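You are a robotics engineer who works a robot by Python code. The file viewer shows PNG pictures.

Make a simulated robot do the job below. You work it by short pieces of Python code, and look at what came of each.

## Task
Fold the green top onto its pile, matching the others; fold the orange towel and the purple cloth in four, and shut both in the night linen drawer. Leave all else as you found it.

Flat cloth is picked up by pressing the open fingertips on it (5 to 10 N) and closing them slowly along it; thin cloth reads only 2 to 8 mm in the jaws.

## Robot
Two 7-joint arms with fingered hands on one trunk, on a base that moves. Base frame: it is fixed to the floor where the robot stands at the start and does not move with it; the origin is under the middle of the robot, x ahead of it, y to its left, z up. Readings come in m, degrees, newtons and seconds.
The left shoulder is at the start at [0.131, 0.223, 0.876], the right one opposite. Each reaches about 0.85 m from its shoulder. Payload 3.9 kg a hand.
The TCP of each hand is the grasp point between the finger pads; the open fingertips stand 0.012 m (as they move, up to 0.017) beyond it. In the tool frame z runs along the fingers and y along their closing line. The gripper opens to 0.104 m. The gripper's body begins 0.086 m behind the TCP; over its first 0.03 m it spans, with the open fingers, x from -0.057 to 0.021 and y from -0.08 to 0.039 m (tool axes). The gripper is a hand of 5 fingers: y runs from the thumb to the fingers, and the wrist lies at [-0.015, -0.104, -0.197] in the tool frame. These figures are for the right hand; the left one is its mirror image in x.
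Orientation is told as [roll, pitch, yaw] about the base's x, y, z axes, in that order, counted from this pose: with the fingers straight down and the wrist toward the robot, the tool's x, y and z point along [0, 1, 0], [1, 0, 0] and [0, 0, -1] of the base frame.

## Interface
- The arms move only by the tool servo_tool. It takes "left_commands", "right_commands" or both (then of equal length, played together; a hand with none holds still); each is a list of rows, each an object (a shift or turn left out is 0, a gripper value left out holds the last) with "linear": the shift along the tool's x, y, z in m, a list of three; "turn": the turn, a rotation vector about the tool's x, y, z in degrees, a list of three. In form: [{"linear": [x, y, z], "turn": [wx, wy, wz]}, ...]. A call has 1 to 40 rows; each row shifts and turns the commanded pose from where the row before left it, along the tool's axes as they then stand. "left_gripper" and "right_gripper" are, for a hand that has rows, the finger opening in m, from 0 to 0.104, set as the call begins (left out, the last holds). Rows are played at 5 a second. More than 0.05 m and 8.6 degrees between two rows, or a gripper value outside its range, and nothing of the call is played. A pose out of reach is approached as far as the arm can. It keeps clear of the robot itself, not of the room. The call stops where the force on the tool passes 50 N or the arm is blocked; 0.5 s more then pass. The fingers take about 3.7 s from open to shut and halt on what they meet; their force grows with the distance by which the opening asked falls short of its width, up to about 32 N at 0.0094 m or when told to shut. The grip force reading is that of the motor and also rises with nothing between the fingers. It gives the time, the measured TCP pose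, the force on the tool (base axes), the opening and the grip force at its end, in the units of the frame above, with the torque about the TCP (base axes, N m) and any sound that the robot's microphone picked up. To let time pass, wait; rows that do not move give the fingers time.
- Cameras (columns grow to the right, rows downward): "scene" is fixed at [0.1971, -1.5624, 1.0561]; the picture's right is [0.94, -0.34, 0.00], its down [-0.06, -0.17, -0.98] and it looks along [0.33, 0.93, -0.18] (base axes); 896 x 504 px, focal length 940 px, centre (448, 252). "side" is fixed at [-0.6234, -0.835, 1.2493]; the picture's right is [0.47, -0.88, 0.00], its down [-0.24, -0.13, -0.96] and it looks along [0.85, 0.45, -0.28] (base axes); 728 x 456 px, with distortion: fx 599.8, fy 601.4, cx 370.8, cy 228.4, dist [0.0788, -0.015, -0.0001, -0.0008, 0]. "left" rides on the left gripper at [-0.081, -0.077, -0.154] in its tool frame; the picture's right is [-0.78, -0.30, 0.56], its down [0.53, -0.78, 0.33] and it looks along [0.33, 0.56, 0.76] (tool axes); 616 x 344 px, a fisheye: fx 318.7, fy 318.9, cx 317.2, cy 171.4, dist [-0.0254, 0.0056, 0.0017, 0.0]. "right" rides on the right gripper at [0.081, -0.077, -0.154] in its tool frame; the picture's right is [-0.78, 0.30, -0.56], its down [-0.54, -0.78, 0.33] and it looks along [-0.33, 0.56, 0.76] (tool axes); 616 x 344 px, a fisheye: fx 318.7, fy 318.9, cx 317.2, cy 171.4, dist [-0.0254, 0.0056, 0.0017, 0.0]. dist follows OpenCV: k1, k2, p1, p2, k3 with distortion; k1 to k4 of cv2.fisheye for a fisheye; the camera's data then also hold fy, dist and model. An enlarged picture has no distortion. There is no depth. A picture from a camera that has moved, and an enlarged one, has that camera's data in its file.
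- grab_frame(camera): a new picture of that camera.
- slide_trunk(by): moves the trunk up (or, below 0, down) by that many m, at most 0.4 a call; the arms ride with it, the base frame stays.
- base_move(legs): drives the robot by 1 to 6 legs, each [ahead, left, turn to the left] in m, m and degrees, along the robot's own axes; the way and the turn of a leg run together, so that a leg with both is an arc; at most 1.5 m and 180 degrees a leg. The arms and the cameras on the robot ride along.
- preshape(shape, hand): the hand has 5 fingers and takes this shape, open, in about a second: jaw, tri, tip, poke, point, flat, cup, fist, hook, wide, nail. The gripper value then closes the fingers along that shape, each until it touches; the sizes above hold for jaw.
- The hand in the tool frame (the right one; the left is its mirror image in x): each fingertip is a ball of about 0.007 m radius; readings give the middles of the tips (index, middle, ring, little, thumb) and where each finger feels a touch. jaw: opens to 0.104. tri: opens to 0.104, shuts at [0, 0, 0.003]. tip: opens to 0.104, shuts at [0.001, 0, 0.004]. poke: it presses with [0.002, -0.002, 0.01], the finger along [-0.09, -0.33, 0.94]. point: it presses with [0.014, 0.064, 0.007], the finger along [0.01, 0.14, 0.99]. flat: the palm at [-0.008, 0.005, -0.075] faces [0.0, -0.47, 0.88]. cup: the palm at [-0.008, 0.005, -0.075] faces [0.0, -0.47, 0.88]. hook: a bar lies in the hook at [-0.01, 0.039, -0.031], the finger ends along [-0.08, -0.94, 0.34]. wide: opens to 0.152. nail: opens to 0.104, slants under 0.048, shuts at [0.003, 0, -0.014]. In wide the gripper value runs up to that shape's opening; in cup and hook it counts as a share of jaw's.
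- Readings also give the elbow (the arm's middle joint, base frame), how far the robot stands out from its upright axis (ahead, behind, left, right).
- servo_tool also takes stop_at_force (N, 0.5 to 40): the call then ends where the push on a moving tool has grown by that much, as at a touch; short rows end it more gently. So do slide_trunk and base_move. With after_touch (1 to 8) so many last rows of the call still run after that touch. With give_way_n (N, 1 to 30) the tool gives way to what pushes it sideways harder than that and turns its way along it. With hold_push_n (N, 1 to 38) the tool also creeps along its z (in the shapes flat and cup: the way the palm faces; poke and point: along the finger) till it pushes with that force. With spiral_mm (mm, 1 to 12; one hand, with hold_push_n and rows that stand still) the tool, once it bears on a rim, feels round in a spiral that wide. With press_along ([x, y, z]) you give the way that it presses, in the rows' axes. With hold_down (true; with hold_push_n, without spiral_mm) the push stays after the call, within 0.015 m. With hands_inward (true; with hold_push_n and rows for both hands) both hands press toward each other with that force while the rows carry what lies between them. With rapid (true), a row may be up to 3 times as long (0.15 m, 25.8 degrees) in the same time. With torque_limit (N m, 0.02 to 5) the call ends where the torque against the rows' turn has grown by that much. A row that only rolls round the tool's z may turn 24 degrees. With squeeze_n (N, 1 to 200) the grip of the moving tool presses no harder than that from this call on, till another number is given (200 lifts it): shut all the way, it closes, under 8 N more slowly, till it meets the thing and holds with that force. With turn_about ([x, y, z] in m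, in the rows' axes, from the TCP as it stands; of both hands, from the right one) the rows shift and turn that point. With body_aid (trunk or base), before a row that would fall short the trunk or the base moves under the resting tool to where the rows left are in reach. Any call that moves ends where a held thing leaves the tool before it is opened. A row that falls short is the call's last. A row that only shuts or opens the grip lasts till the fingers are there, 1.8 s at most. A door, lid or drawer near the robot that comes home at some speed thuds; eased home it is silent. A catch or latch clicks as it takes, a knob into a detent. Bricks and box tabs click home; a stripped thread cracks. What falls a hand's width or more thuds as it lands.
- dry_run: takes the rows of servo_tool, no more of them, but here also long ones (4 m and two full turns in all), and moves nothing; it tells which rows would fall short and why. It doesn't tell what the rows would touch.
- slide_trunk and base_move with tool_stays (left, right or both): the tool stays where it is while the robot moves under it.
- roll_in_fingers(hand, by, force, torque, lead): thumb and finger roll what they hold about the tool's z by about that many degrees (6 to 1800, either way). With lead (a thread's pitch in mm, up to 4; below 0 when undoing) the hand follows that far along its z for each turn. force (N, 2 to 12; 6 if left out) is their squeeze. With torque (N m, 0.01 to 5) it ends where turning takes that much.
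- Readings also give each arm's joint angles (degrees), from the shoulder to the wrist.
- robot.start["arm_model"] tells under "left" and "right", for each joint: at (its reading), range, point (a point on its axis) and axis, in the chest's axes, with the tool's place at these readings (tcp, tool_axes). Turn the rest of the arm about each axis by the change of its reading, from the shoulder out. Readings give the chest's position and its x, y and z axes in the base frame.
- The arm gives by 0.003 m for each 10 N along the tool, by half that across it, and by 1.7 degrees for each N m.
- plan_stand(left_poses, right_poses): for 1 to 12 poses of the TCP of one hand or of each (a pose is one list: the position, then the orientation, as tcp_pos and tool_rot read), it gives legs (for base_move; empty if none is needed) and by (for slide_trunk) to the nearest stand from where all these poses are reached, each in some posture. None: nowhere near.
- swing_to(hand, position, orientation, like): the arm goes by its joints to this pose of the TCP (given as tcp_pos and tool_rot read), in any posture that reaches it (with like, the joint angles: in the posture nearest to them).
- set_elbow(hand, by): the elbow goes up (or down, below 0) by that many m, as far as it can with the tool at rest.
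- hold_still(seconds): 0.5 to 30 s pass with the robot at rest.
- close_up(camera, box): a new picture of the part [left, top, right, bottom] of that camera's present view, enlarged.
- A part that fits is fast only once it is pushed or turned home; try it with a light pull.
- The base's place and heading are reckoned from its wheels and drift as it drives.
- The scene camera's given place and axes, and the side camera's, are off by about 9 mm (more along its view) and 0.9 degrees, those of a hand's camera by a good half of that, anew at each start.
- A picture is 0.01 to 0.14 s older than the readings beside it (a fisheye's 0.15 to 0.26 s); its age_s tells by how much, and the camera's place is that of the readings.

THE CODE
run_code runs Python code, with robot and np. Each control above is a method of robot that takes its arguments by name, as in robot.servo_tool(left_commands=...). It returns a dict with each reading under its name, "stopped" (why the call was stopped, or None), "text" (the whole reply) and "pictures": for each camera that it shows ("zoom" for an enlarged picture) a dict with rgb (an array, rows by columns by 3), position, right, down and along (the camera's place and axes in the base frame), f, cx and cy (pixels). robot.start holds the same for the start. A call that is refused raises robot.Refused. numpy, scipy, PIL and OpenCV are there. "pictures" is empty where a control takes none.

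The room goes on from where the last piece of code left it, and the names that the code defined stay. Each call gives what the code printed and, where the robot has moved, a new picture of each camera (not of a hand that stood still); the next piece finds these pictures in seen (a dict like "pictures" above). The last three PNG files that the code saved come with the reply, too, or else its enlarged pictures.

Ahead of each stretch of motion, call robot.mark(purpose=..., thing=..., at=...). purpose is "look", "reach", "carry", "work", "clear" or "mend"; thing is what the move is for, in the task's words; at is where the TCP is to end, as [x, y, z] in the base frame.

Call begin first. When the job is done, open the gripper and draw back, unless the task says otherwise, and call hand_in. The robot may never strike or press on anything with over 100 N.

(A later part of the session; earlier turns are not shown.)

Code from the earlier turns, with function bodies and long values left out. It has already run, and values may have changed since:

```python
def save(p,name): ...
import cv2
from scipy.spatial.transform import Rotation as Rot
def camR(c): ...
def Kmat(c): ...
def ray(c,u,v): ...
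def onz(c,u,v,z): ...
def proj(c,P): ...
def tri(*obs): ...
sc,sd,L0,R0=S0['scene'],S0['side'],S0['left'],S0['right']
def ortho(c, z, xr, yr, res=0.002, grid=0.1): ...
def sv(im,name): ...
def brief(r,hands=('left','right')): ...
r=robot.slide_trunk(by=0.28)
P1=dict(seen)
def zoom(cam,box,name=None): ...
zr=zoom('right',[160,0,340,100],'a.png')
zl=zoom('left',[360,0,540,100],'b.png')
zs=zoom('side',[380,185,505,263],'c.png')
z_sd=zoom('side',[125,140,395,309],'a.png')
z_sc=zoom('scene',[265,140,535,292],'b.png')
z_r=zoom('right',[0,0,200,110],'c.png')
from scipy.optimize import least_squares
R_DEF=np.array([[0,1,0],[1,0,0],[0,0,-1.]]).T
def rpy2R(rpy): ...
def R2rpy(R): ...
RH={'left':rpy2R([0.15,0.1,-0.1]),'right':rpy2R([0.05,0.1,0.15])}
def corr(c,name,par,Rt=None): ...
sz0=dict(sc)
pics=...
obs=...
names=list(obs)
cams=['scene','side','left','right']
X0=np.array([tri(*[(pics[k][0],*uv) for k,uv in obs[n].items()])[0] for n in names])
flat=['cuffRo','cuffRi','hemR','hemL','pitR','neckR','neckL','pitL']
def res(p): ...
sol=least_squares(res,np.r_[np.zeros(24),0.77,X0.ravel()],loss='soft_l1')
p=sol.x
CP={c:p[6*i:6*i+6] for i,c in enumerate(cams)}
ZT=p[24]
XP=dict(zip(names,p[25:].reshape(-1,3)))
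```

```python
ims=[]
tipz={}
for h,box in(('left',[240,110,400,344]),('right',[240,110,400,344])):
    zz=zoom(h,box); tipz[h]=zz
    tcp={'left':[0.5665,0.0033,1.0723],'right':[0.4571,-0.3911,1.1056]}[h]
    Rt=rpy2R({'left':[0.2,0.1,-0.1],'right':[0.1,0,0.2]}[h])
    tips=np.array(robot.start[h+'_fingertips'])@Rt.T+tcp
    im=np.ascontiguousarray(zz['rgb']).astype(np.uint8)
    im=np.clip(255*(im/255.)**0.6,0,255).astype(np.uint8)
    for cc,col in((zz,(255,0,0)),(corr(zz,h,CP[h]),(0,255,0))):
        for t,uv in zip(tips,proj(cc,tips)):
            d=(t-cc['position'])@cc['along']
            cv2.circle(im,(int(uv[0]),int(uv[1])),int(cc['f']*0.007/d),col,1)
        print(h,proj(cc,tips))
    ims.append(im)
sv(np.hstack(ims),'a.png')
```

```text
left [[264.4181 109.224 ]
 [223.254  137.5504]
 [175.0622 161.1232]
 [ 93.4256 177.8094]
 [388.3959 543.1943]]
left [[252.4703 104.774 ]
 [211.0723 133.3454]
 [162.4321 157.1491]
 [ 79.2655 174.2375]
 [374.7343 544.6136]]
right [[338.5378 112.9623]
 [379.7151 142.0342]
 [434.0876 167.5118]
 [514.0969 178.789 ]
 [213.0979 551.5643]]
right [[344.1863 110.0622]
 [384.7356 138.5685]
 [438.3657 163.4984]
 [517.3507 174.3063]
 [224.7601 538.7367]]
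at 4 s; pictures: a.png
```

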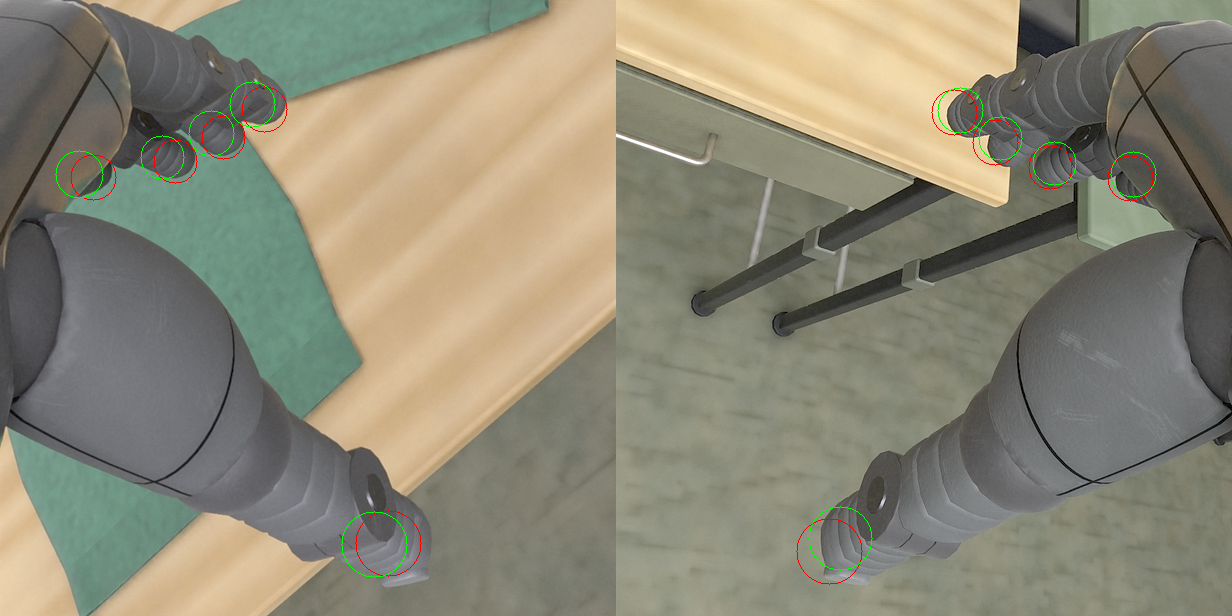

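```python
AM=robot.start['arm_model']
def fk(h,q,full=False):
    m=AM[h]; R=np.eye(3); t=np.zeros(3); pts=[]; axs=[]
    for i in range(7):
        p=np.array(m['point'][i]); a=np.array(m['axis'][i]); a=a/np.linalg.norm(a)
        pts.append(R@p+t); axs.append(R@a)
        Q=Rot.from_rotvec(a*np.radians(q[i]-m['at'][i])).as_matrix()
        t=R@(p-Q@p)+t; R=R@Q
    P=R@np.array(m['tcp'])+t; Rt=R@np.array(m['tool_axes']).T
    return (P,Rt,np.array(pts),np.array(axs)) if full else (P,Rt)
st=r
def chest(s): return np.array(s['chest position']),np.array(s['chest axes']).T
st=robot.hold_still(seconds=0.5) if False else None
q1={'left':[81.4,11.6,-63.0,84.5,42.8,-96.4,58.6],'right':[-11.7,118.0,12.9,110.1,-84.3,46.6,-146.7]}
cp=np.array([-0.022,-0.0022,1.2021]); cR=np.array([[0.9997,0.0001,-0.0232],[0,1,0.0018],[0.0232,-0.0018,0.9997]]).T
for h in q1:
    P,Rt,pts,axs=fk(h,q1[h],True); print(h,cR@P+cp,R2rpy(cR@Rt)); print(pts@cR.T+cp)
    P,Rt,pts,axs=fk(h,[0]*7,True); print('zero',P,'\n',Rt,'\n',np.c_[pts,axs])
TH=np.radians(13.2); EA=np.array([np.cos(TH),np.sin(TH),0]); EB=np.array([-np.sin(TH),np.cos(TH),0]); TO=np.array([0.7415,-0.618,0.])
def T2B(a,b,h=0): return TO+a*EA+b*EB+np.array([0,0,ZT+h])
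def B2T(P): d=np.asarray(P)-TO; return np.array([d@EA,d@EB,P[2]-ZT])
for n in names: print(n,B2T(XP[n]))
def orthoT(c,h,ar,br,res=0.001,grid=0.05):
    As=np.arange(ar[1],ar[0],-res); Bs=np.arange(br[1],br[0],-res)
    A,B=np.meshgrid(As,Bs,indexing='ij')
    P=TO+A.reshape(-1,1)*EA+B.reshape(-1,1)*EB+np.array([0,0,ZT+h])
    uv=proj(c,P).astype(np.float32)
    im=cv2.remap(np.ascontiguousarray(c['rgb']).astype(np.uint8),uv[:,0].reshape(A.shape),uv[:,1].reshape(A.shape),cv2.INTER_CUBIC)
    if grid: im=gridT(im,ar,br,res,grid)
    return im
def gridT(im,ar,br,res,grid):
    ov=im.copy(); xs=np.arange(np.ceil(ar[0]/grid)*grid,ar[1],grid); ys=np.arange(np.ceil(br[0]/grid)*grid,br[1],grid)
    for x in xs: r_=int(round((ar[1]-x)/res)); cv2.line(ov,(0,r_),(im.shape[1],r_),(255,255,255),1)
    for y in ys: q=int(round((br[1]-y)/res)); cv2.line(ov,(q,0),(q,im.shape[0]),(255,255,255),1)
    im=cv2.addWeighted(ov,0.25,im,0.75,0)
    for x in xs: r_=int(round((ar[1]-x)/res)); cv2.putText(im,'%.2f'%x,(2,r_-2),0,0.4,(255,0,0),1)
    for y in ys: q=int(round((br[1]-y)/res)); cv2.putText(im,'%.2f'%y,(q+2,12),0,0.4,(255,0,0),1)
    return im
sv(orthoT(corr(z_r,'right',CP['right']),0.003,(-0.05,0.6),(0.3,1.45)),'a.png')
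sv(orthoT(corr(z_sd,'side',CP['side']),0.003,(-0.05,0.6),(0.3,1.45)),'b.png')
sv(np.hstack([orthoT(corr(zr,'right',CP['right']),0.04,(0.05,0.4),(0.12,0.48),0.0006),orthoT(corr(zl,'left',CP['left']),0.04,(0.05,0.4),(0.12,0.48),0.0006)]),'c.png')
print(onz(R0,62,335,0.2),onz(P1['right'],80,335,0.2),onz(P1['right'],30,265,0.2),tri((R0,62,335),(P1['right'],80,335)))
```

```text
left [0.5644 0.0045 1.0745] [ 0.1538 -0.1077 -0.0811]
[[0.0153 0.1527 1.2011]
 [0.0154 0.2222 1.2011]
 [0.1102 0.242  1.1848]
 [0.3366 0.2705 1.1551]
 [0.3888 0.1939 1.1896]
 [0.4595 0.0192 1.2716]
 [0.4927 0.0193 1.2277]]
zero [ 0.0045  0.2083 -0.851 ] 
 [[ 0.0005  0.8005 -0.5995]
 [ 1.     -0.0012 -0.0007]
 [-0.0012 -0.5995 -0.8005]] 
 [[ 0.0373  0.1549 -0.0004 -0.0007 -1.      0.0014]
 [ 0.0373  0.2244 -0.0005  1.     -0.0007  0.0029]
 [ 0.0376  0.2243 -0.0988 -0.003   0.0013  1.    ]
 [ 0.0583  0.224  -0.328  -0.0006 -1.      0.0013]
 [ 0.0385  0.2239 -0.4248 -0.003   0.0013  1.    ]
 [ 0.0392  0.2236 -0.6304 -0.0006 -1.      0.0013]
 [ 0.0393  0.2236 -0.6855 -0.003   0.0013  1.    ]]
right [ 0.4542 -0.3901  1.1071] [ 0.0623 -0.1503  0.1519]
[[ 0.0151 -0.1544  1.201 ]
 [ 0.0151 -0.2239  1.2009]
 [ 0.0253 -0.3107  1.2458]
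 [ 0.069  -0.5111  1.3503]
 [ 0.1646 -0.4881  1.3412]
 [ 0.3493 -0.4055  1.3042]
 [ 0.3825 -0.4054  1.2603]]
zero [ 0.0043 -0.208  -0.8505] 
 [[ 0.0004  0.8005 -0.5994]
 [ 1.     -0.0011 -0.0009]
 [-0.0013 -0.5994 -0.8005]] 
 [[ 0.0371 -0.1522  0.     -0.0007 -1.      0.0014]
 [ 0.0371 -0.2217  0.0001 -1.      0.0006 -0.003 ]
 [ 0.0374 -0.2218 -0.0982  0.003  -0.0014 -1.    ]
 [ 0.0581 -0.2222 -0.3275 -0.0005 -1.      0.0014]
 [ 0.0384 -0.2224 -0.4243  0.0031 -0.0014 -1.    ]
 [ 0.0389 -0.2227 -0.6299 -0.0005 -1.      0.0013]
 [ 0.0391 -0.2227 -0.685   0.003  -0.0013 -1.    ]]
flake [0.2097 0.3148 0.0526]
fl_near [0.1662 0.3162 0.0536]
fl_ul [0.2275 0.3515 0.0464]
fl_ll [0.1869 0.3503 0.047 ]
fl_lr [0.1882 0.2801 0.0531]
pileFL [0.3351 0.3964 0.0354]
pileFR [0.3233 0.2068 0.0322]
cuffRo [0.2059 0.4716 0.0044]
cuffRi [0.1645 0.5039 0.0036]
hemR [0.0721 0.7528 0.0023]
hemL [0.0703 1.0463 0.0031]
pitR [0.3101 0.7313 0.0024]
neckR [0.5022 0.8529 0.0035]
neckL [0.5004 0.9547 0.0039]
pitL [0.305  1.0761 0.0025]
tFR [ 0.     -0.     -0.0021]
tBR [ 0.6986 -0.0001 -0.    ]
labTL [ 0.0023  0.4884 -0.0791]
labBR [ 0.0024  0.3798 -0.1013]
drBL [ 0.0037  0.5217 -0.1362]
drBR [ 0.006   0.0745 -0.1335]
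drTR [ 0.0076  0.0751 -0.0427]
[ 0.188  -0.2178  0.2   ] [ 0.157  -0.2375  0.2   ] [0.2558 0.0049 0.2   ] (array([ 0.1659, -0.2249,  0.1712]), [0.0181, 0.0181])
at 4 s; pictures: a.png, b.png, c.png
```

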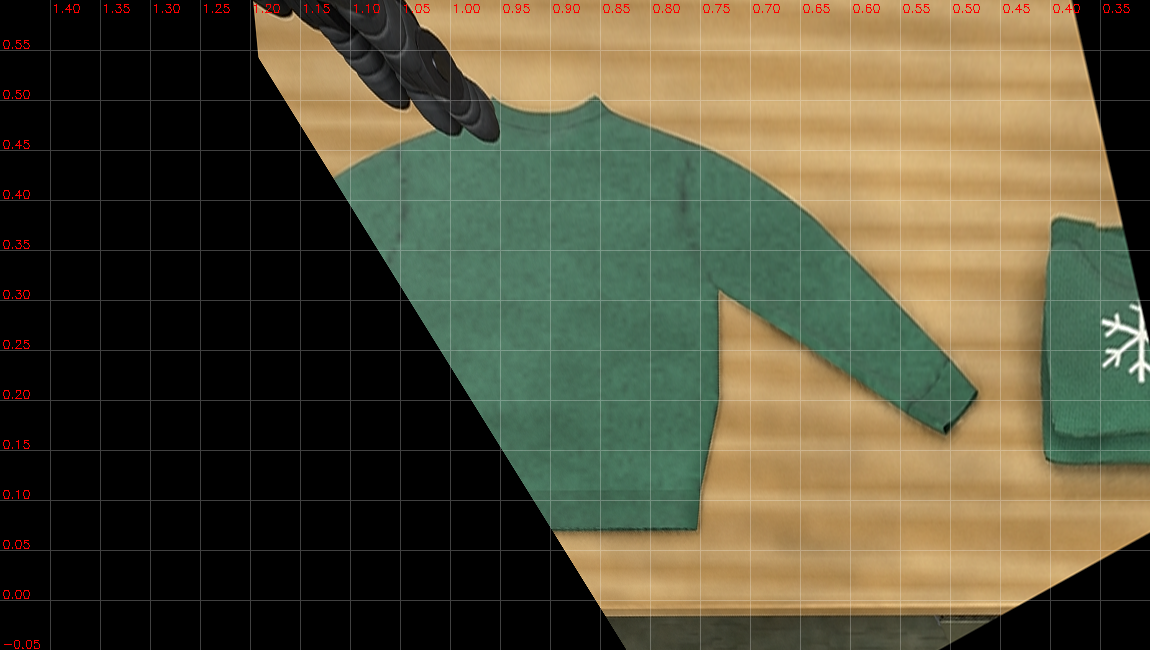

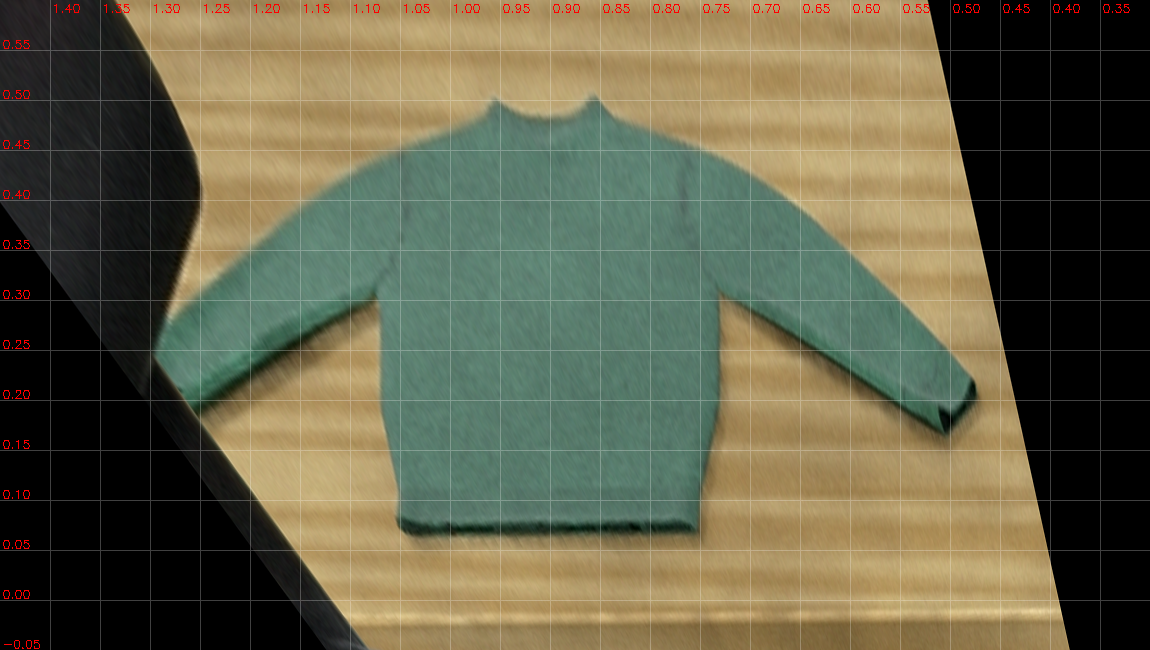

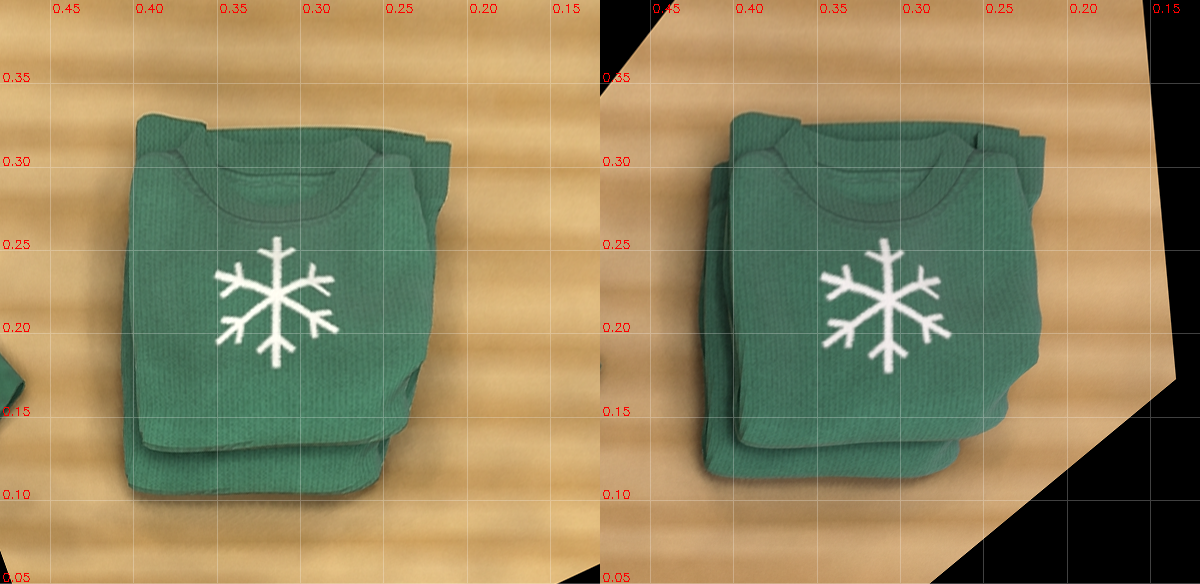

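```python
def ik(h,P,R,q0,elb=None,it=60,w0=0.02):
    # P,R in chest frame
    q=np.array(q0,float); lo,hi=np.array(AM[h]['range']).T
    for _ in range(it):
        p,Rt,pts,axs=fk(h,q,True)
        e=np.r_[P-p,0.3*Rot.from_matrix(R@Rt.T).as_rotvec()]
        J=np.vstack([np.cross(axs,p-pts).T,0.3*axs.T])
        mid=(lo+hi)/2; half=(hi-lo)/2; u=(q-mid)/half
        g=-w0*u**7*5
        Jp=J.T@np.linalg.inv(J@J.T+1e-4*np.eye(6))
        dq=Jp@e+(np.eye(7)-Jp@J)@g
        n=np.abs(dq).max(); 
        if n>0.25: dq*=0.25/n
        q=np.clip(q+np.degrees(dq),lo+1,hi-1)
        if np.linalg.norm(e)<2e-4 and _>3: break
    p,Rt,pts,axs=fk(h,q,True)
    return q,np.linalg.norm(P-p),np.degrees(np.linalg.norm(Rot.from_matrix(R@Rt.T).as_rotvec())),pts
def simpath(h,poses,q0,cp,cR,n=8,show=True):
    # poses in robot frame: (x,y,z,roll,pitch,yaw)
    q=np.array(q0,float); p,Rt=fk(h,q)
    for ps in poses:
        P=cR.T@(np.array(ps[:3])-cp); R=cR.T@rpy2R(ps[3:]); w=Rot.from_matrix(R@Rt.T).as_rotvec(); em=0
        for s in np.linspace(0,1,n+1)[1:]:
            q,ep,er,pts=ik(h,p+(P-p)*s,Rot.from_rotvec(w*s).as_matrix()@Rt,q,it=15); em=max(em,ep)
        p,Rt=P,R
        if show: print(h,np.round(ps,2),'q',np.round(q).astype(int),'err %.3f %.1f'%(em,er),'elb',np.round(cR@pts[3]+cp,2))
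    return q
cp2=np.array([0.01,0,1.10]); cR2=Rot.from_euler('y',8,degrees=True).as_matrix()
def RP(a,b,h,yaw,a0=-0.27,b0=0.902,ro=0,pi=0): return [a-a0,b-b0,ZT+0.012+h,ro,pi,yaw]
pr=[RP(0.195,0.5,0.1,52),RP(0.195,0.5,0,52),RP(0.2,0.814,0.31,70),RP(0.2,0.975,0.16,60),RP(0.12,0.87,0.02,14),RP(0.09,1.04,0,60),RP(0.09,0.94,0,60),RP(0.46,0.83,0,0),RP(0.1,0.83,0,0),RP(0.1,0.83,0,90),RP(0.1,0.83,0,-60)]
simpath('right',pr,q1['right'],cp2,cR2)
q=list(q1['right']); q[4]+=180;q[5]*=-1;q[6]+=180
simpath('right',pr,q,cp2,cR2)
pl=[RP(0.09,0.765,0.1,-60),RP(0.09,0.765,0,-60),RP(0.09,0.865,0,-60),RP(0.195,1.304,0,-52),RP(0.2,0.99,0.31,-70),RP(0.2,0.83,0.16,-60),RP(0.12,0.93,0.02,-14),RP(0.46,0.97,0,0),RP(0.1,0.97,0,0)]
simpath('left',pl,q1['left'],cp2,cR2)
```

```text
right [ 0.46 -0.4   0.89  0.    0.   52.  ] q [ -65  102   69   90  -59   59 -171] err 0.042 58.0 elb [ 0.13 -0.54  1.11]
right [ 0.46 -0.4   0.79  0.    0.   52.  ] q [ -65  105   70   81  -44   56 -171] err 0.184 71.0 elb [ 0.15 -0.53  1.12]
right [ 0.47 -0.09  1.1   0.    0.   70.  ] q [ -65  139  104   96  -68   76 -171] err 0.126 17.9 elb [ 0.29 -0.42  1.18]
right [ 0.47  0.07  0.95  0.    0.   60.  ] q [ -61  146   74  103  -89   43 -153] err 0.104 13.5 elb [ 0.31 -0.39  1.19]
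right [ 0.39 -0.03  0.81  0.    0.   14.  ] q [ -65  146   57  132 -140   69  -68] err 0.090 12.1 elb [ 0.32 -0.39  1.17]
right [ 0.36  0.14  0.79  0.    0.   60.  ] q [ -65  146   62  122 -140   46 -100] err 0.222 27.9 elb [ 0.32 -0.39  1.17]
right [ 0.36  0.04  0.79  0.    0.   60.  ] q [ -65  146   56  126 -142   38 -107] err 0.208 14.2 elb [ 0.32 -0.39  1.17]
right [ 0.73 -0.07  0.79  0.    0.    0.  ] q [ -65  146   53   66 -107   39 -108] err 0.263 24.6 elb [ 0.32 -0.39  1.17]
right [ 0.37 -0.07  0.79  0.    0.    0.  ] q [ -65  146   52  137 -141   79  -52] err 0.214 12.8 elb [ 0.32 -0.39  1.17]
right [ 0.37 -0.07  0.79  0.    0.   90.  ] q [ -51  146   24  119 -147  -10 -127] err 0.057 12.9 elb [ 0.29 -0.4   1.22]
right [  0.37  -0.07   0.79   0.     0.   -60.  ] q [ -65  146   60  124 -102   96   -3] err 0.146 27.6 elb [ 0.32 -0.39  1.17]
right [ 0.46 -0.4   0.89  0.    0.   52.  ] q [-34 104  30  95 130 -51 -53] err 0.000 0.0 elb [ 0.12 -0.54  1.15]
right [ 0.46 -0.4   0.79  0.    0.   52.  ] q [-53 108  32  91 139 -37 -67] err 0.000 0.0 elb [ 0.15 -0.53  1.13]
right [ 0.47 -0.09  1.1   0.    0.   70.  ] q [-37 141  64  96 138 -57 -24] err 0.000 0.0 elb [ 0.24 -0.41  1.28]
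right [ 0.47  0.07  0.95  0.    0.   60.  ] q [-61 146  74 103  91 -43  27] err 0.104 13.5 elb [ 0.31 -0.39  1.19]
right [ 0.39 -0.03  0.81  0.    0.   14.  ] q [-65 146  57 132  40 -69 112] err 0.090 12.0 elb [ 0.32 -0.39  1.17]
right [ 0.36  0.14  0.79  0.    0.   60.  ] q [-65 146  62 122  40 -46  81] err 0.222 28.0 elb [ 0.32 -0.39  1.17]
right [ 0.36  0.04  0.79  0.    0.   60.  ] q [-65 146  55 126  38 -38  74] err 0.208 14.3 elb [ 0.32 -0.39  1.17]
right [ 0.73 -0.07  0.79  0.    0.    0.  ] q [-65 146  54  66  73 -40  72] err 0.263 24.6 elb [ 0.32 -0.39  1.17]
right [ 0.37 -0.07  0.79  0.    0.    0.  ] q [-65 146  53 137  38 -79 128] err 0.214 12.6 elb [ 0.32 -0.39  1.17]
right [ 0.37 -0.07  0.79  0.    0.   90.  ] q [-52 146  26 119  21   9  65] err 0.057 11.3 elb [ 0.29 -0.4   1.22]
right [  0.37  -0.07   0.79   0.     0.   -60.  ] q [-65 146  61 124  77 -98 171] err 0.147 22.2 elb [ 0.32 -0.39  1.17]
left [  0.36  -0.14   0.89   0.     0.   -60.  ] q [ 82   8 -77 113  55 -78  41] err 0.000 0.0 elb [0.36 0.25 1.01]
left [  0.36  -0.14   0.79   0.     0.   -60.  ] q [ 73  10 -87 110  43 -68  41] err 0.000 0.0 elb [0.34 0.26 0.96]
left [  0.36  -0.04   0.79   0.     0.   -60.  ] q [ 72  29 -86 123  46 -64  37] err 0.000 0.0 elb [0.32 0.36 0.97]
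left [  0.46   0.4    0.79   0.     0.   -52.  ] q [ 72  79 -79  92 114 -49 -53] err 0.000 0.0 elb [0.12 0.54 1.06]
left [  0.47   0.09   1.1    0.     0.   -70.  ] q [109  39 -68  96 108 -81  -7] err 0.000 0.0 elb [0.31 0.42 1.15]
left [  0.47  -0.07   0.95   0.     0.   -60.  ] q [100  20 -83 100  79 -63  23] err 0.000 0.0 elb [0.36 0.32 1.11]
left [  0.39   0.03   0.81   0.     0.   -14.  ] q [ 85  29 -97 130  36 -86  90] err 0.000 0.0 elb [0.33 0.37 1.03]
left [0.73 0.07 0.79 0.   0.   0.  ] q [ 86   6 -88  40  56 -53  45] err 0.000 0.0 elb [0.37 0.24 1.03]
left [0.37 0.07 0.79 0.   0.   0.  ] q [ 79  32 -98 134  31 -97 102] err 0.000 0.0 elb [0.32 0.38 1.  ]
at 4 s; pictures: none, as the robot has not moved
```

```python
scc=corr(sc,'scene',CP['scene']); sdc=corr(sd,'side',CP['side'])
for n,uv in dict(tableleg=(189,468),otherleg=(43,455),otherleg2=(8,398),box=(128,444),boxR=(358,398),backleg=(381,424)).items():
    print(n,B2T(onz(scc,*uv,0.0)))
print('table FL',B2T(onz(scc,157,193,ZT)))
POSE=np.array([-0.0012,-0.0025,0.1])
def leg_to(a,b,hd=13.2,pose=None):
    pose=POSE if pose is None else pose
    tgt=T2B(a,b)[:2]; d=tgt-np.array(pose[:2]); th=np.radians(hd-pose[2]); an=np.radians(pose[2])+th/2
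    k=1 if abs(th)<1e-3 else (th/2)/np.sin(th/2)
    return [float(k*(d[0]*np.cos(an)+d[1]*np.sin(an))),float(k*(-d[0]*np.sin(an)+d[1]*np.cos(an))),float(hd-pose[2])]
lg=leg_to(-0.27,0.902); print(lg,T2B(-0.27,0.902))
robot.mark(purpose='reach',thing='green top',at=[0.82,0.33,1.07])
r=robot.base_move(legs=[lg]); ST=r
print(r['text'])
```

```text
tableleg [ 0.0332  1.6668 -0.7767]
otherleg [-0.2864  1.9939 -0.7767]
otherleg2 [-0.2835  2.5933 -0.7767]
box [-0.0589  1.9422 -0.7767]
boxR [ 0.7082  1.9261 -0.7767]
backleg [ 0.6496  1.6665 -0.7767]
table FL [-0.0179  1.6509  0.    ]
[0.295941034454542, 0.1683131843474887, 13.1] [0.2727 0.1985 0.7767]
t: 6.6
left_tcp_pos: [0.8208, 0.3307, 1.0726]
left_tool_rot: [0.2, 0.2, 12.9]
left_contact_force: [-0.1, 0.1, 0.2]
left_moment: [0.0, 0.01, 0.0]
left_grip_width: 0.1036
left_finger_force: 0.0
left_shape: jaw
left_fingertips: [[-0.0056, 0.0584, 0.0032], [0.0111, 0.0596, 0.004], [0.0278, 0.0602, 0.0003], [0.0435, 0.0566, -0.0192], [0.0008, -0.0591, 0.0021]]
left_joint angles: [81.5, 11.6, -63.1, 84.5, 42.9, -96.4, 58.6]
left_elbow: [0.537, 0.539, 1.156]
right_tcp_pos: [0.8024, -0.0783, 1.1065]
right_tool_rot: [0.0, 0.4, 13.2]
right_contact_force: [0.2, -0.1, 0.0]
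right_moment: [0.02, 0.01, 0.0]
right_grip_width: 0.1036
right_finger_force: 0.0
right_shape: jaw
right_fingertips: [[0.0062, 0.0582, 0.0036], [-0.0104, 0.0589, 0.0041], [-0.0285, 0.0592, -0.0009], [-0.0432, 0.0572, -0.02], [-0.0002, -0.0599, 0.0027]]
right_joint angles: [-11.9, 118.3, 13.2, 109.9, -83.8, 46.9, -147.0]
right_elbow: [0.453, -0.281, 1.353]
trunk travel left (down, up): [-0.316, 0.075]
robot x, y, heading: [0.2736, 0.1974, 12.9]
stands out: [0.64, 0.36, 0.34, 0.59]
chest position: [0.2485, 0.1929, 1.202]
chest axes: [[0.9742, 0.2244, -0.024], [-0.2244, 0.9745, 0.0011], [0.0236, 0.0043, 0.9997]]
at 7 s; pictures: scene, right, left, side
```

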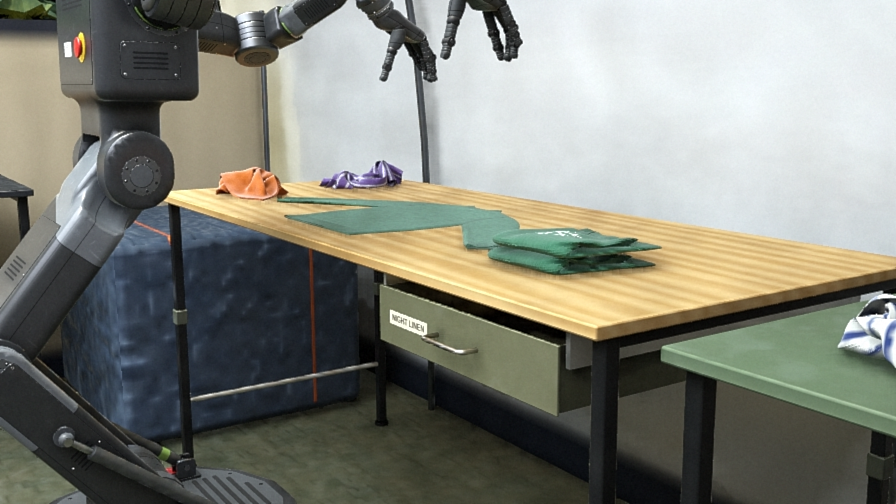

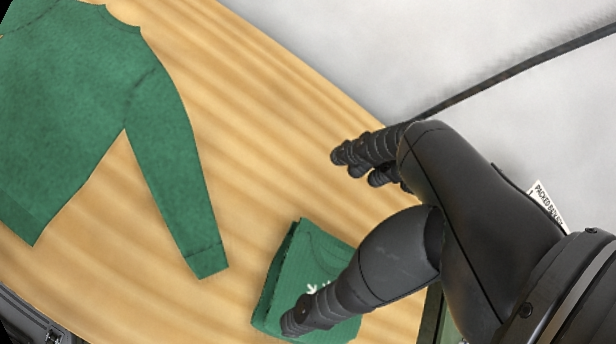

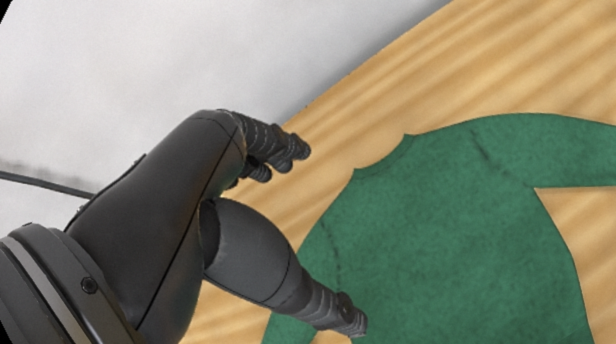

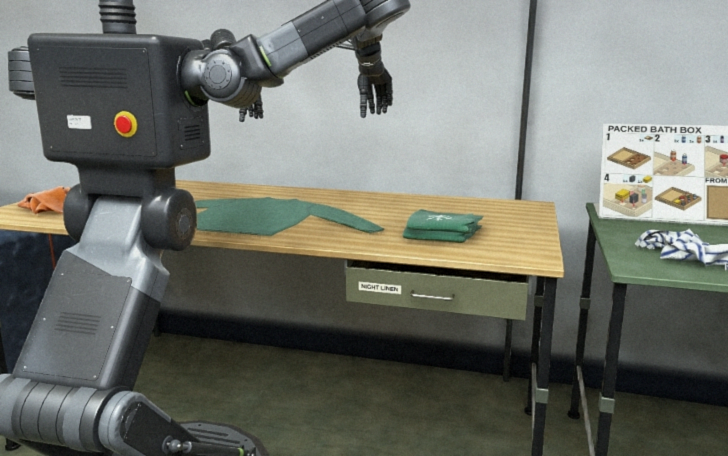

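```python
ST=dict(r)
def upd(r):
    for k,v in r.items():
        if k not in('pictures',): ST[k]=v
    return r
def toolT(h): return np.array(ST[h+'_tcp_pos'],float),rpy2R(ST[h+'_tool_rot'])
def fix(c,name):
    return corr(c,name,CP[name],toolT(name)[1] if name in('left','right') else None)
def pic(name): return fix(robot.grab_frame(camera=name)['pictures'][name],name)
def zm(name,box,fn=None): return fix(zoom(name,[int(v) for v in box],fn),name)
SZ={'scene':(896,504),'side':(728,456),'left':(616,344),'right':(616,344)}
def zat(name,a,b,h,half,fn=None):
    c=pic(name); P=T2B(a,b,h); uv=proj(c,P)[0]; W,H=SZ[name]
    s=c['f']*half/np.linalg.norm(P-c['position']); sy=s if name in('left','right') else s*H/W
    box=[max(0,uv[0]-s),max(0,uv[1]-sy),min(W,uv[0]+s),min(H,uv[1]+sy)]
    return zm(name,box,fn)
def TR(yaw,roll=0,pitch=0):  # table-frame orientation; roll/pitch about the yawed axes (pitch<0: fingers point forward)
    return Rot.from_euler('z',yaw+np.degrees(TH),degrees=True).as_matrix()@Rot.from_euler('xy',[roll,pitch],degrees=True).as_matrix()@R_DEF
def W(a,b,h,yaw,roll=0,pitch=0): return (T2B(a,b,h),TR(yaw,roll,pitch))
def sample(p0,R0,wps,ns):
    out=[]
    for (p1,R1),n in zip(wps,ns):
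        w=Rot.from_matrix(R1@R0.T).as_rotvec()
        for s in np.linspace(0,1,n+1)[1:]: out.append((p0+(p1-p0)*s,Rot.from_rotvec(w*s).as_matrix()@R0))
        p0,R0=p1,R1
    return out
def torows(p,R,poses):
    rows=[]
    for p1,R1 in poses:
        rows.append({'linear':[float(v) for v in R.T@(p1-p)],'turn':[float(v) for v in np.degrees(Rot.from_matrix(R.T@R1).as_rotvec())]}); p,R=p1,R1
    return rows
def mkrows(left=None,right=None,step=0.035,astep=7.5):
    H={h:w for h,w in(('left',left),('right',right)) if w is not None}
    m=len(next(iter(H.values()))); ns=[1]*m
    steps=step if hasattr(step,'__len__') else [step]*m
    for h,w in H.items():
        p,R=toolT(h)
        for i,(p1,R1) in enumerate(w):
            ns[i]=max(ns[i],int(np.ceil(np.linalg.norm(p1-p)/steps[i]-1e-6)),int(np.ceil(np.degrees(Rot.from_matrix(R1@R.T).magnitude())/astep-1e-6))); p,R=p1,R1
    return {h+'_commands':torows(*toolT(h),sample(*toolT(h),w,ns)) for h,w in H.items()}
def show(hands=('left','right')):
    print('t=%.1f stop=%s'%(ST['t'],ST['stopped']))
    for h in hands:
        p,R=toolT(h); rr=Rot.from_matrix(Rot.from_euler('z',-TH).as_matrix()@R@R_DEF.T).as_euler('xyz',degrees=True)
        print(' ',h,'T',B2T(p),'rpy',np.round(rr,1),'F',ST[h+'_contact_force'],'w',ST[h+'_grip_width'],'ff',ST[h+'_finger_force'],'elb',np.round(B2T(np.array(ST[h+'_elbow'])),2),'q',np.round(ST[h+'_joint angles']).astype(int))
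def go(left=None,right=None,lg=None,rg=None,step=0.035,astep=7.5,quiet=False,**kw):
    rows=mkrows(left,right,step,astep); n=len(next(iter(rows.values())))
    for i in range(0,n,40):
        a={k:v[i:i+40] for k,v in rows.items()}
        if lg is not None: a['left_gripper']=lg
        if rg is not None: a['right_gripper']=rg
        r=upd(robot.servo_tool(**a,**kw))
        if r['stopped']: break
    if not quiet: show([k.split('_')[0] for k in rows])
    for h,w in(('left',left),('right',right)):
        if w is not None:
            e=np.linalg.norm(toolT(h)[0]-w[-1][0])
            if e>0.006 and not r['stopped']: print('  !!',h,'short by %.3f'%e, r['text'][:400])
    return r
def dry(left=None,right=None):
    rows=mkrows(left,right,step=0.3,astep=60); print(robot.dry_run(**rows)['text'])
def mark(pu,th,w): robot.mark(purpose=pu,thing=th,at=[round(float(v),3) for v in (w[0] if isinstance(w,tuple) else w)])
show()
sv(orthoT(pic('right'),0.004,(-0.05,0.6),(0.2,1.35)),'a.png')
sv(orthoT(pic('left'),0.004,(-0.05,0.6),(0.2,1.35)),'b.png')
```

```text
t=6.6 stop=None
  left T [0.2938 0.9055 0.2959] rpy [ 0.2  0.2 -0.3] F [-0.1, 0.1, 0.2] w 0.1036 ff 0.0 elb [0.07 1.17 0.38] q [ 82  12 -63  84  43 -96  59]
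  right T [0.1825 0.5115 0.3298] rpy [0.  0.4 0. ] F [0.2, -0.1, 0.0] w 0.1036 ff 0.0 elb [-0.2   0.39  0.58] q [ -12  118   13  110  -84   47 -147]
at 7 s; pictures: a.png, b.png
```

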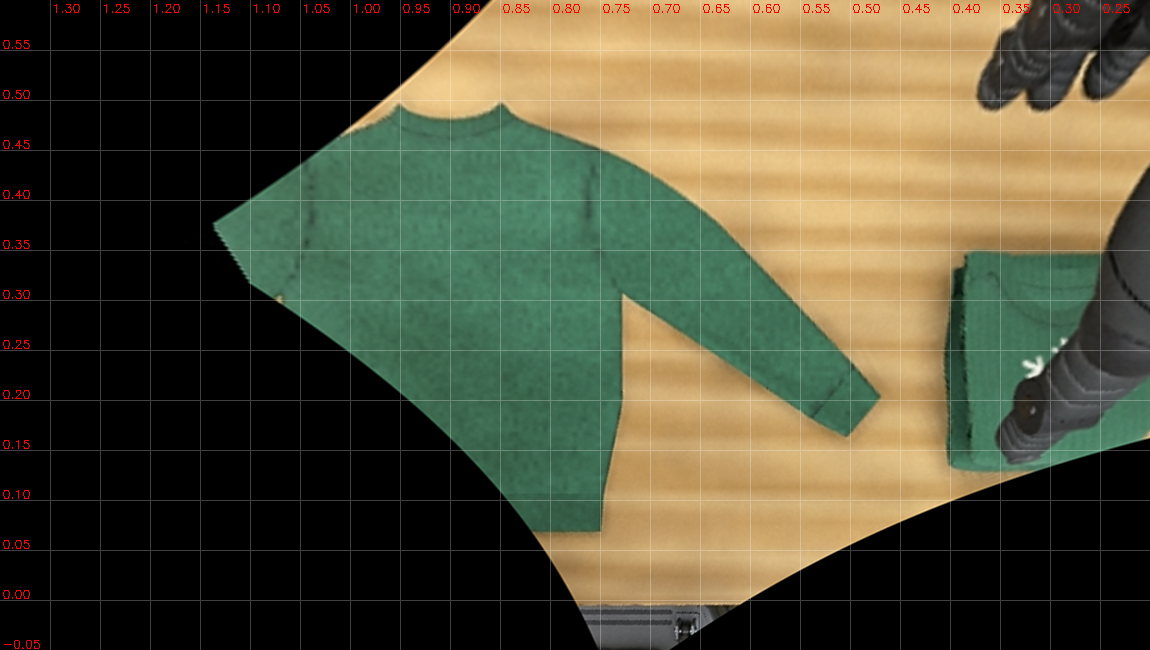

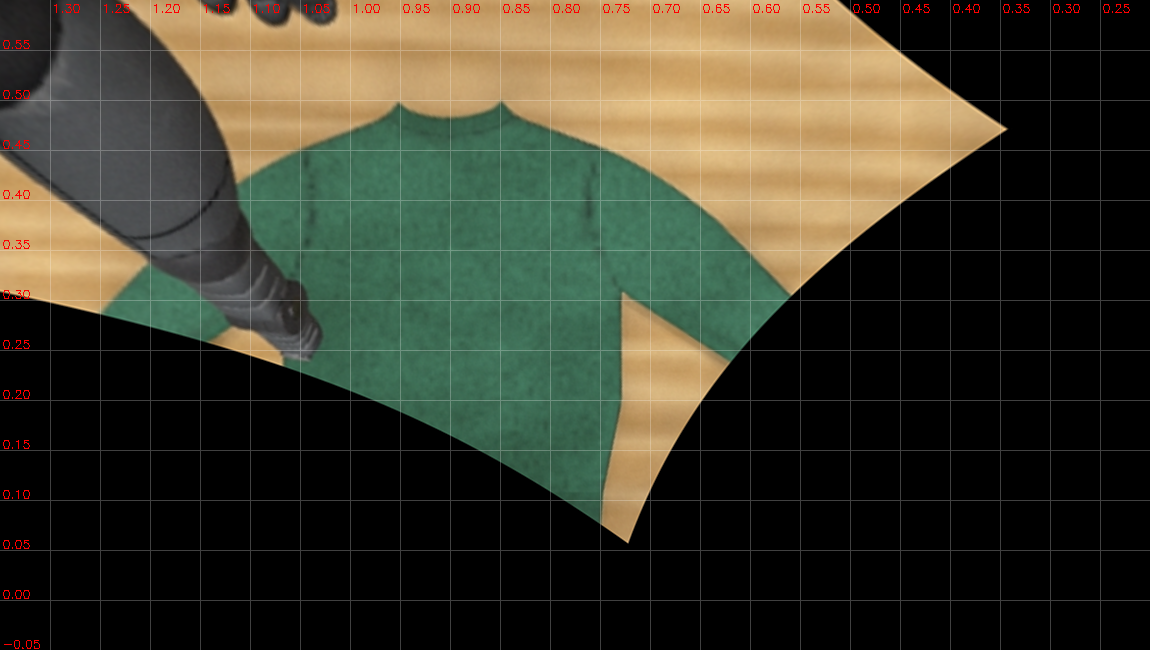

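```python
pR=[W(0.193,0.499,0.10,51),W(0.193,0.499,0.012,51),W(0.2,0.812,0.31,70),W(0.2,0.975,0.16,60),W(0.12,0.87,0.03,14),W(0.088,1.037,0.06,70),W(0.088,1.037,0.012,70)]
dry(right=pR)
pL=[W(0.088,0.763,0.10,-70),W(0.088,0.763,0.012,-70),W(0.088,0.812,0.06,-70),W(0.088,0.85,0.02,-70),W(0.1,1.1,0.15,-51),W(0.193,1.301,0.012,-51),W(0.2,0.99,0.31,-70)]
dry(left=pL)
def simW(h,wps,q0=None,n=8):
    cp,cR=chest(ST); q=np.array(ST[h+'_joint angles'] if q0 is None else q0,float); p,Rt=fk(h,q); out=[]
    for P,R in wps:
        Tb=B2T(P); P=cR.T@(P-cp); R=cR.T@R; w=Rot.from_matrix(R@Rt.T).as_rotvec(); em=0
        for s in np.linspace(0,1,n+1)[1:]:
            q,ep,er,pts=ik(h,p+(P-p)*s,Rot.from_rotvec(w*s).as_matrix()@Rt,q,it=15); em=max(em,ep)
        p,Rt=P,R; out.append(q)
        print(h,np.round(Tb,2),'q',np.round(q).astype(int),'err %.3f %.1f'%(em,er),'elb',np.round(B2T(cR@pts[3]+cp),2),'wr',np.round(B2T(cR@pts[5]+cp),2))
    return out
qs=simW('right',pR,[50,60,-60,92,100,-49,-33])
_=simW('left',pL)
```

```text
right hand would fall short: row 1, 2, 3, 4, 5, 6, 7, 8 (row 1: joint 7 at its end (1 is at the shoulder); short by 0.151 m and 34.0 degrees; another posture of the arm reaches the last pose; with body_aid the robot looks for a place from which the rows are in reach)
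right fingertips at the last pose, as now bent (base frame): [[0.59, 0.47, 0.786], [0.607, 0.469, 0.786], [0.624, 0.467, 0.79], [0.639, 0.463, 0.809], [0.582, 0.353, 0.788]]
every row is in reach
left fingertips at the last pose, as now bent (base frame): [[0.735, 0.34, 1.085], [0.75, 0.348, 1.084], [0.764, 0.357, 1.088], [0.775, 0.368, 1.107], [0.676, 0.441, 1.086]]
right [0.19 0.5  0.1 ] q [ 47  70 -55  83 106 -56 -52] err 0.000 0.0 elb [-0.16  0.38  0.34] wr [0.14 0.41 0.3 ]
right [0.19 0.5  0.01] q [ 39  63 -53  74 106 -50 -61] err 0.000 0.0 elb [-0.15  0.4   0.3 ] wr [0.14 0.41 0.21]
right [0.2  0.81 0.31] q [ 79  37 -58  98  92 -80 -13] err 0.000 0.0 elb [0.01 0.49 0.38] wr [0.18 0.71 0.51]
right [0.2  0.98 0.16] q [ 70  17 -74  92  63 -63  11] err 0.000 0.0 elb [0.04 0.6  0.31] wr [0.16 0.88 0.36]
right [0.12 0.87 0.03] q [ 47  29 -80 115  16 -79  68] err 0.000 0.0 elb [-0.05  0.53  0.22] wr [0.02 0.83 0.23]
right [0.09 1.04 0.06] q [ 62  11 -88  98  50 -55  19] err 0.000 0.0 elb [0.03 0.63 0.27] wr [0.07 0.93 0.26]
right [0.09 1.04 0.01] q [ 56  11 -88  93  46 -51  16] err 0.000 0.0 elb [0.01 0.64 0.24] wr [0.07 0.93 0.21]
left [0.09 0.76 0.1 ] q [ 64  11 -84 101  52 -60  20] err 0.000 0.0 elb [0.03 1.17 0.28] wr [0.07 0.87 0.3 ]
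left [0.09 0.76 0.01] q [ 55  10 -87  92  45 -52  15] err 0.000 0.0 elb [0.01 1.16 0.23] wr [0.07 0.87 0.21]
left [0.09 0.81 0.06] q [ 58  19 -83 104  50 -57  15] err 0.000 0.0 elb [0.01 1.21 0.25] wr [0.07 0.92 0.26]
left [0.09 0.85 0.02] q [ 53  25 -84 104  48 -52  10] err 0.000 0.0 elb [-0.01  1.24  0.24] wr [0.07 0.95 0.22]
left [0.1  1.1  0.15] q [ 59  70 -70 127  72 -51   5] err 0.000 0.0 elb [-0.14  1.43  0.36] wr [0.05 1.19 0.35]
left [0.19 1.3  0.01] q [ 47  66 -67  76 112 -45 -62] err 0.000 0.0 elb [-0.14  1.42  0.32] wr [0.14 1.39 0.21]
left [0.2  0.99 0.31] q [ 85  40 -66  98  96 -74 -13] err 0.000 0.0 elb [0.01 1.32 0.4 ] wr [0.18 1.09 0.51]
at 7 s; pictures: scene, side
```

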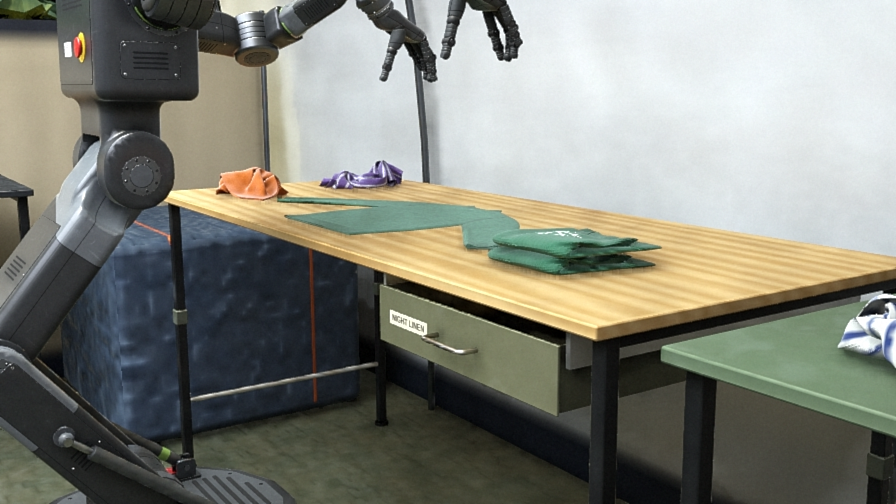

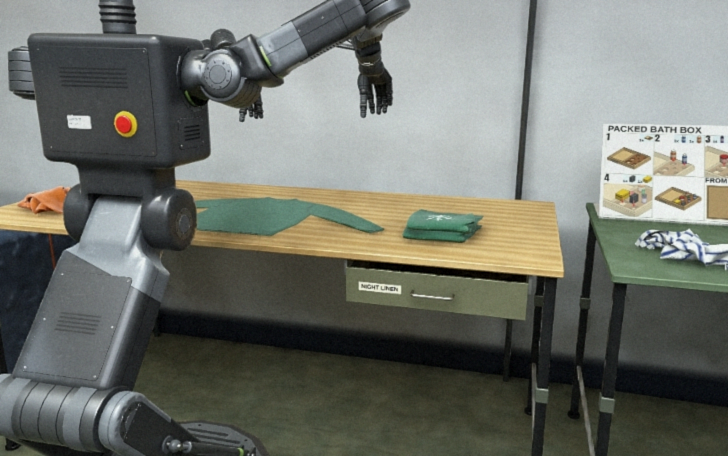

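```python
cp,cR=chest(ST)
tg=W(0.193,0.499,0.16,51)
qg=simW('right',[tg],qs[0])[0]
q0=np.array(ST['right_joint angles'])
for s in np.linspace(0,1,9):
    P,Rt,pts,_=fk('right',q0+(qg-q0)*s,True); print(np.round(B2T(cR@P+cp),2),np.round(B2T(cR@pts[5]+cp),2),np.round(B2T(cR@pts[3]+cp),2))
mark('reach','green top',W(0.193,0.499,0.012,51))
try:
    r=upd(robot.swing_to(hand='right',position=[float(v) for v in tg[0]],orientation=[float(v) for v in R2rpy(tg[1])],like=[float(v) for v in qg]))
    show()
except robot.Refused as e: print('refused',e)
```

```text
right [0.19 0.5  0.16] q [ 52  72 -51  87 105 -63 -47] err 0.000 0.0 elb [-0.16  0.37  0.36] wr [0.14 0.41 0.36]
[0.18 0.51 0.33] [0.08 0.5  0.53] [-0.2   0.39  0.58]
[0.2  0.55 0.38] [0.06 0.45 0.52] [-0.23  0.38  0.55]
[0.24 0.53 0.45] [0.05 0.41 0.5 ] [-0.24  0.37  0.52]
[0.26 0.45 0.5 ] [0.05 0.38 0.48] [-0.25  0.36  0.49]
[0.27 0.35 0.48] [0.05 0.37 0.45] [-0.25  0.35  0.45]
[0.27 0.28 0.39] [0.06 0.36 0.42] [-0.24  0.35  0.42]
[0.26 0.29 0.27] [0.08 0.37 0.39] [-0.22  0.36  0.39]
[0.23 0.38 0.18] [0.11 0.38 0.37] [-0.19  0.36  0.37]
[0.19 0.5  0.16] [0.14 0.41 0.36] [-0.16  0.37  0.36]
t=11.5 stop=None
  left T [0.293  0.9045 0.2968] rpy [ 0.3  0.1 -0.3] F [-0.1, 0.0, 0.1] w 0.1036 ff 0.0 elb [0.07 1.17 0.38] q [ 82  12 -63  84  43 -96  59]
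  right T [0.1938 0.4972 0.1583] rpy [ 0.   0.  50.9] F [0.3, 0.1, 0.2] w 0.1036 ff 0.0 elb [-0.16  0.37  0.36] q [ 50  72 -48  87 104 -63 -46]
at 12 s; pictures: scene, right, side
```

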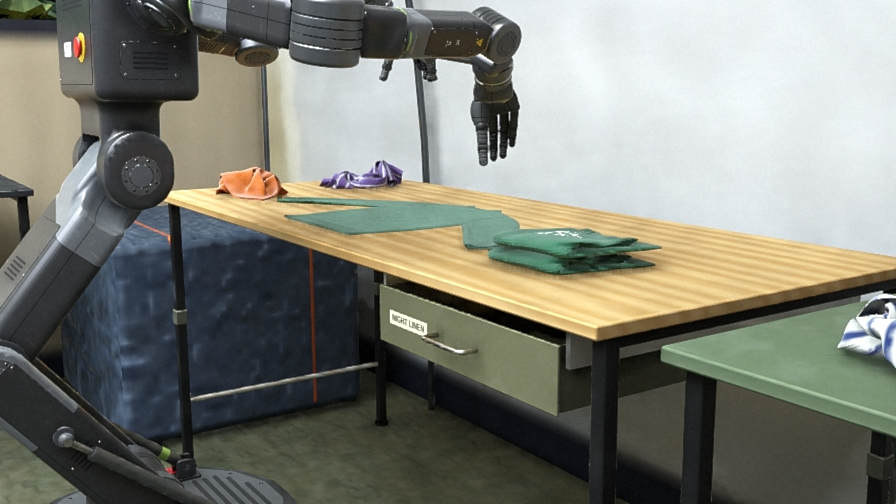

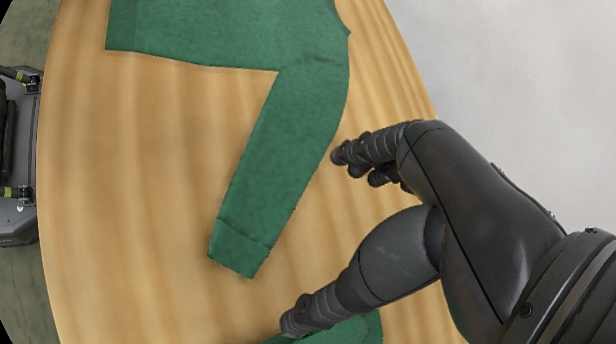

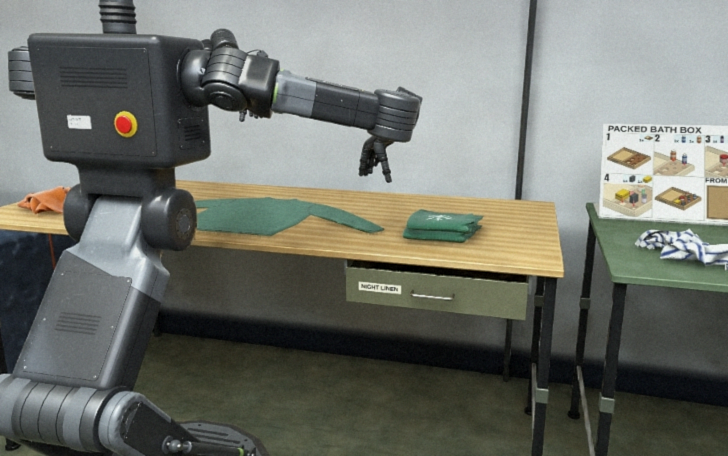

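```python
c=pic('right'); print([B2T(onz(c,*uv,ZT+0.005)) for uv in((207,256),(251,279),(105,50),(278,71))])
mark('reach','green top',W(0.088,0.763,0.012,-70))
r=go(left=[W(0.10,0.775,0.11,-66),W(0.088,0.763,0.04,-70)],right=[W(0.193,0.499,0.07,51),W(0.193,0.499,0.04,51)],lg=0.05,rg=0.055,step=[0.035,0.025])
print(ST['left_fingertips'],ST['right_fingertips'])
```

```text
[array([0.1653, 0.5031, 0.005 ]), array([0.2053, 0.4707, 0.005 ]), array([0.0724, 0.7484, 0.005 ]), array([0.3076, 0.7283, 0.005 ])]
t=15.0 stop=None
  left T [0.0877 0.7643 0.0409] rpy [ -0.    0.1 -70.1] F [-0.1, 0.1, 0.3] w 0.0499 ff 0.1 elb [0.01 1.17 0.24] q [ 55  11 -83  96  46 -57  15]
  right T [0.1925 0.5009 0.0419] rpy [-0.1  0.  50.9] F [0.1, 0.3, 0.2] w 0.0544 ff 0.1 elb [-0.16  0.39  0.31] q [ 39  65 -50  79 103 -52 -56]
[[-0.0056, 0.0319, 0.0036], [0.0108, 0.0316, 0.0033], [0.0276, 0.032, 0.0], [0.042, 0.0348, -0.0125], [-0.0004, -0.0334, 0.0025]] [[0.0068, 0.035, 0.0046], [-0.0111, 0.0349, 0.0034], [-0.0269, 0.0359, 0.0003], [-0.0417, 0.0369, -0.0122], [0.0002, -0.0345, 0.003]]
at 15 s; pictures: scene, right, left, side
```

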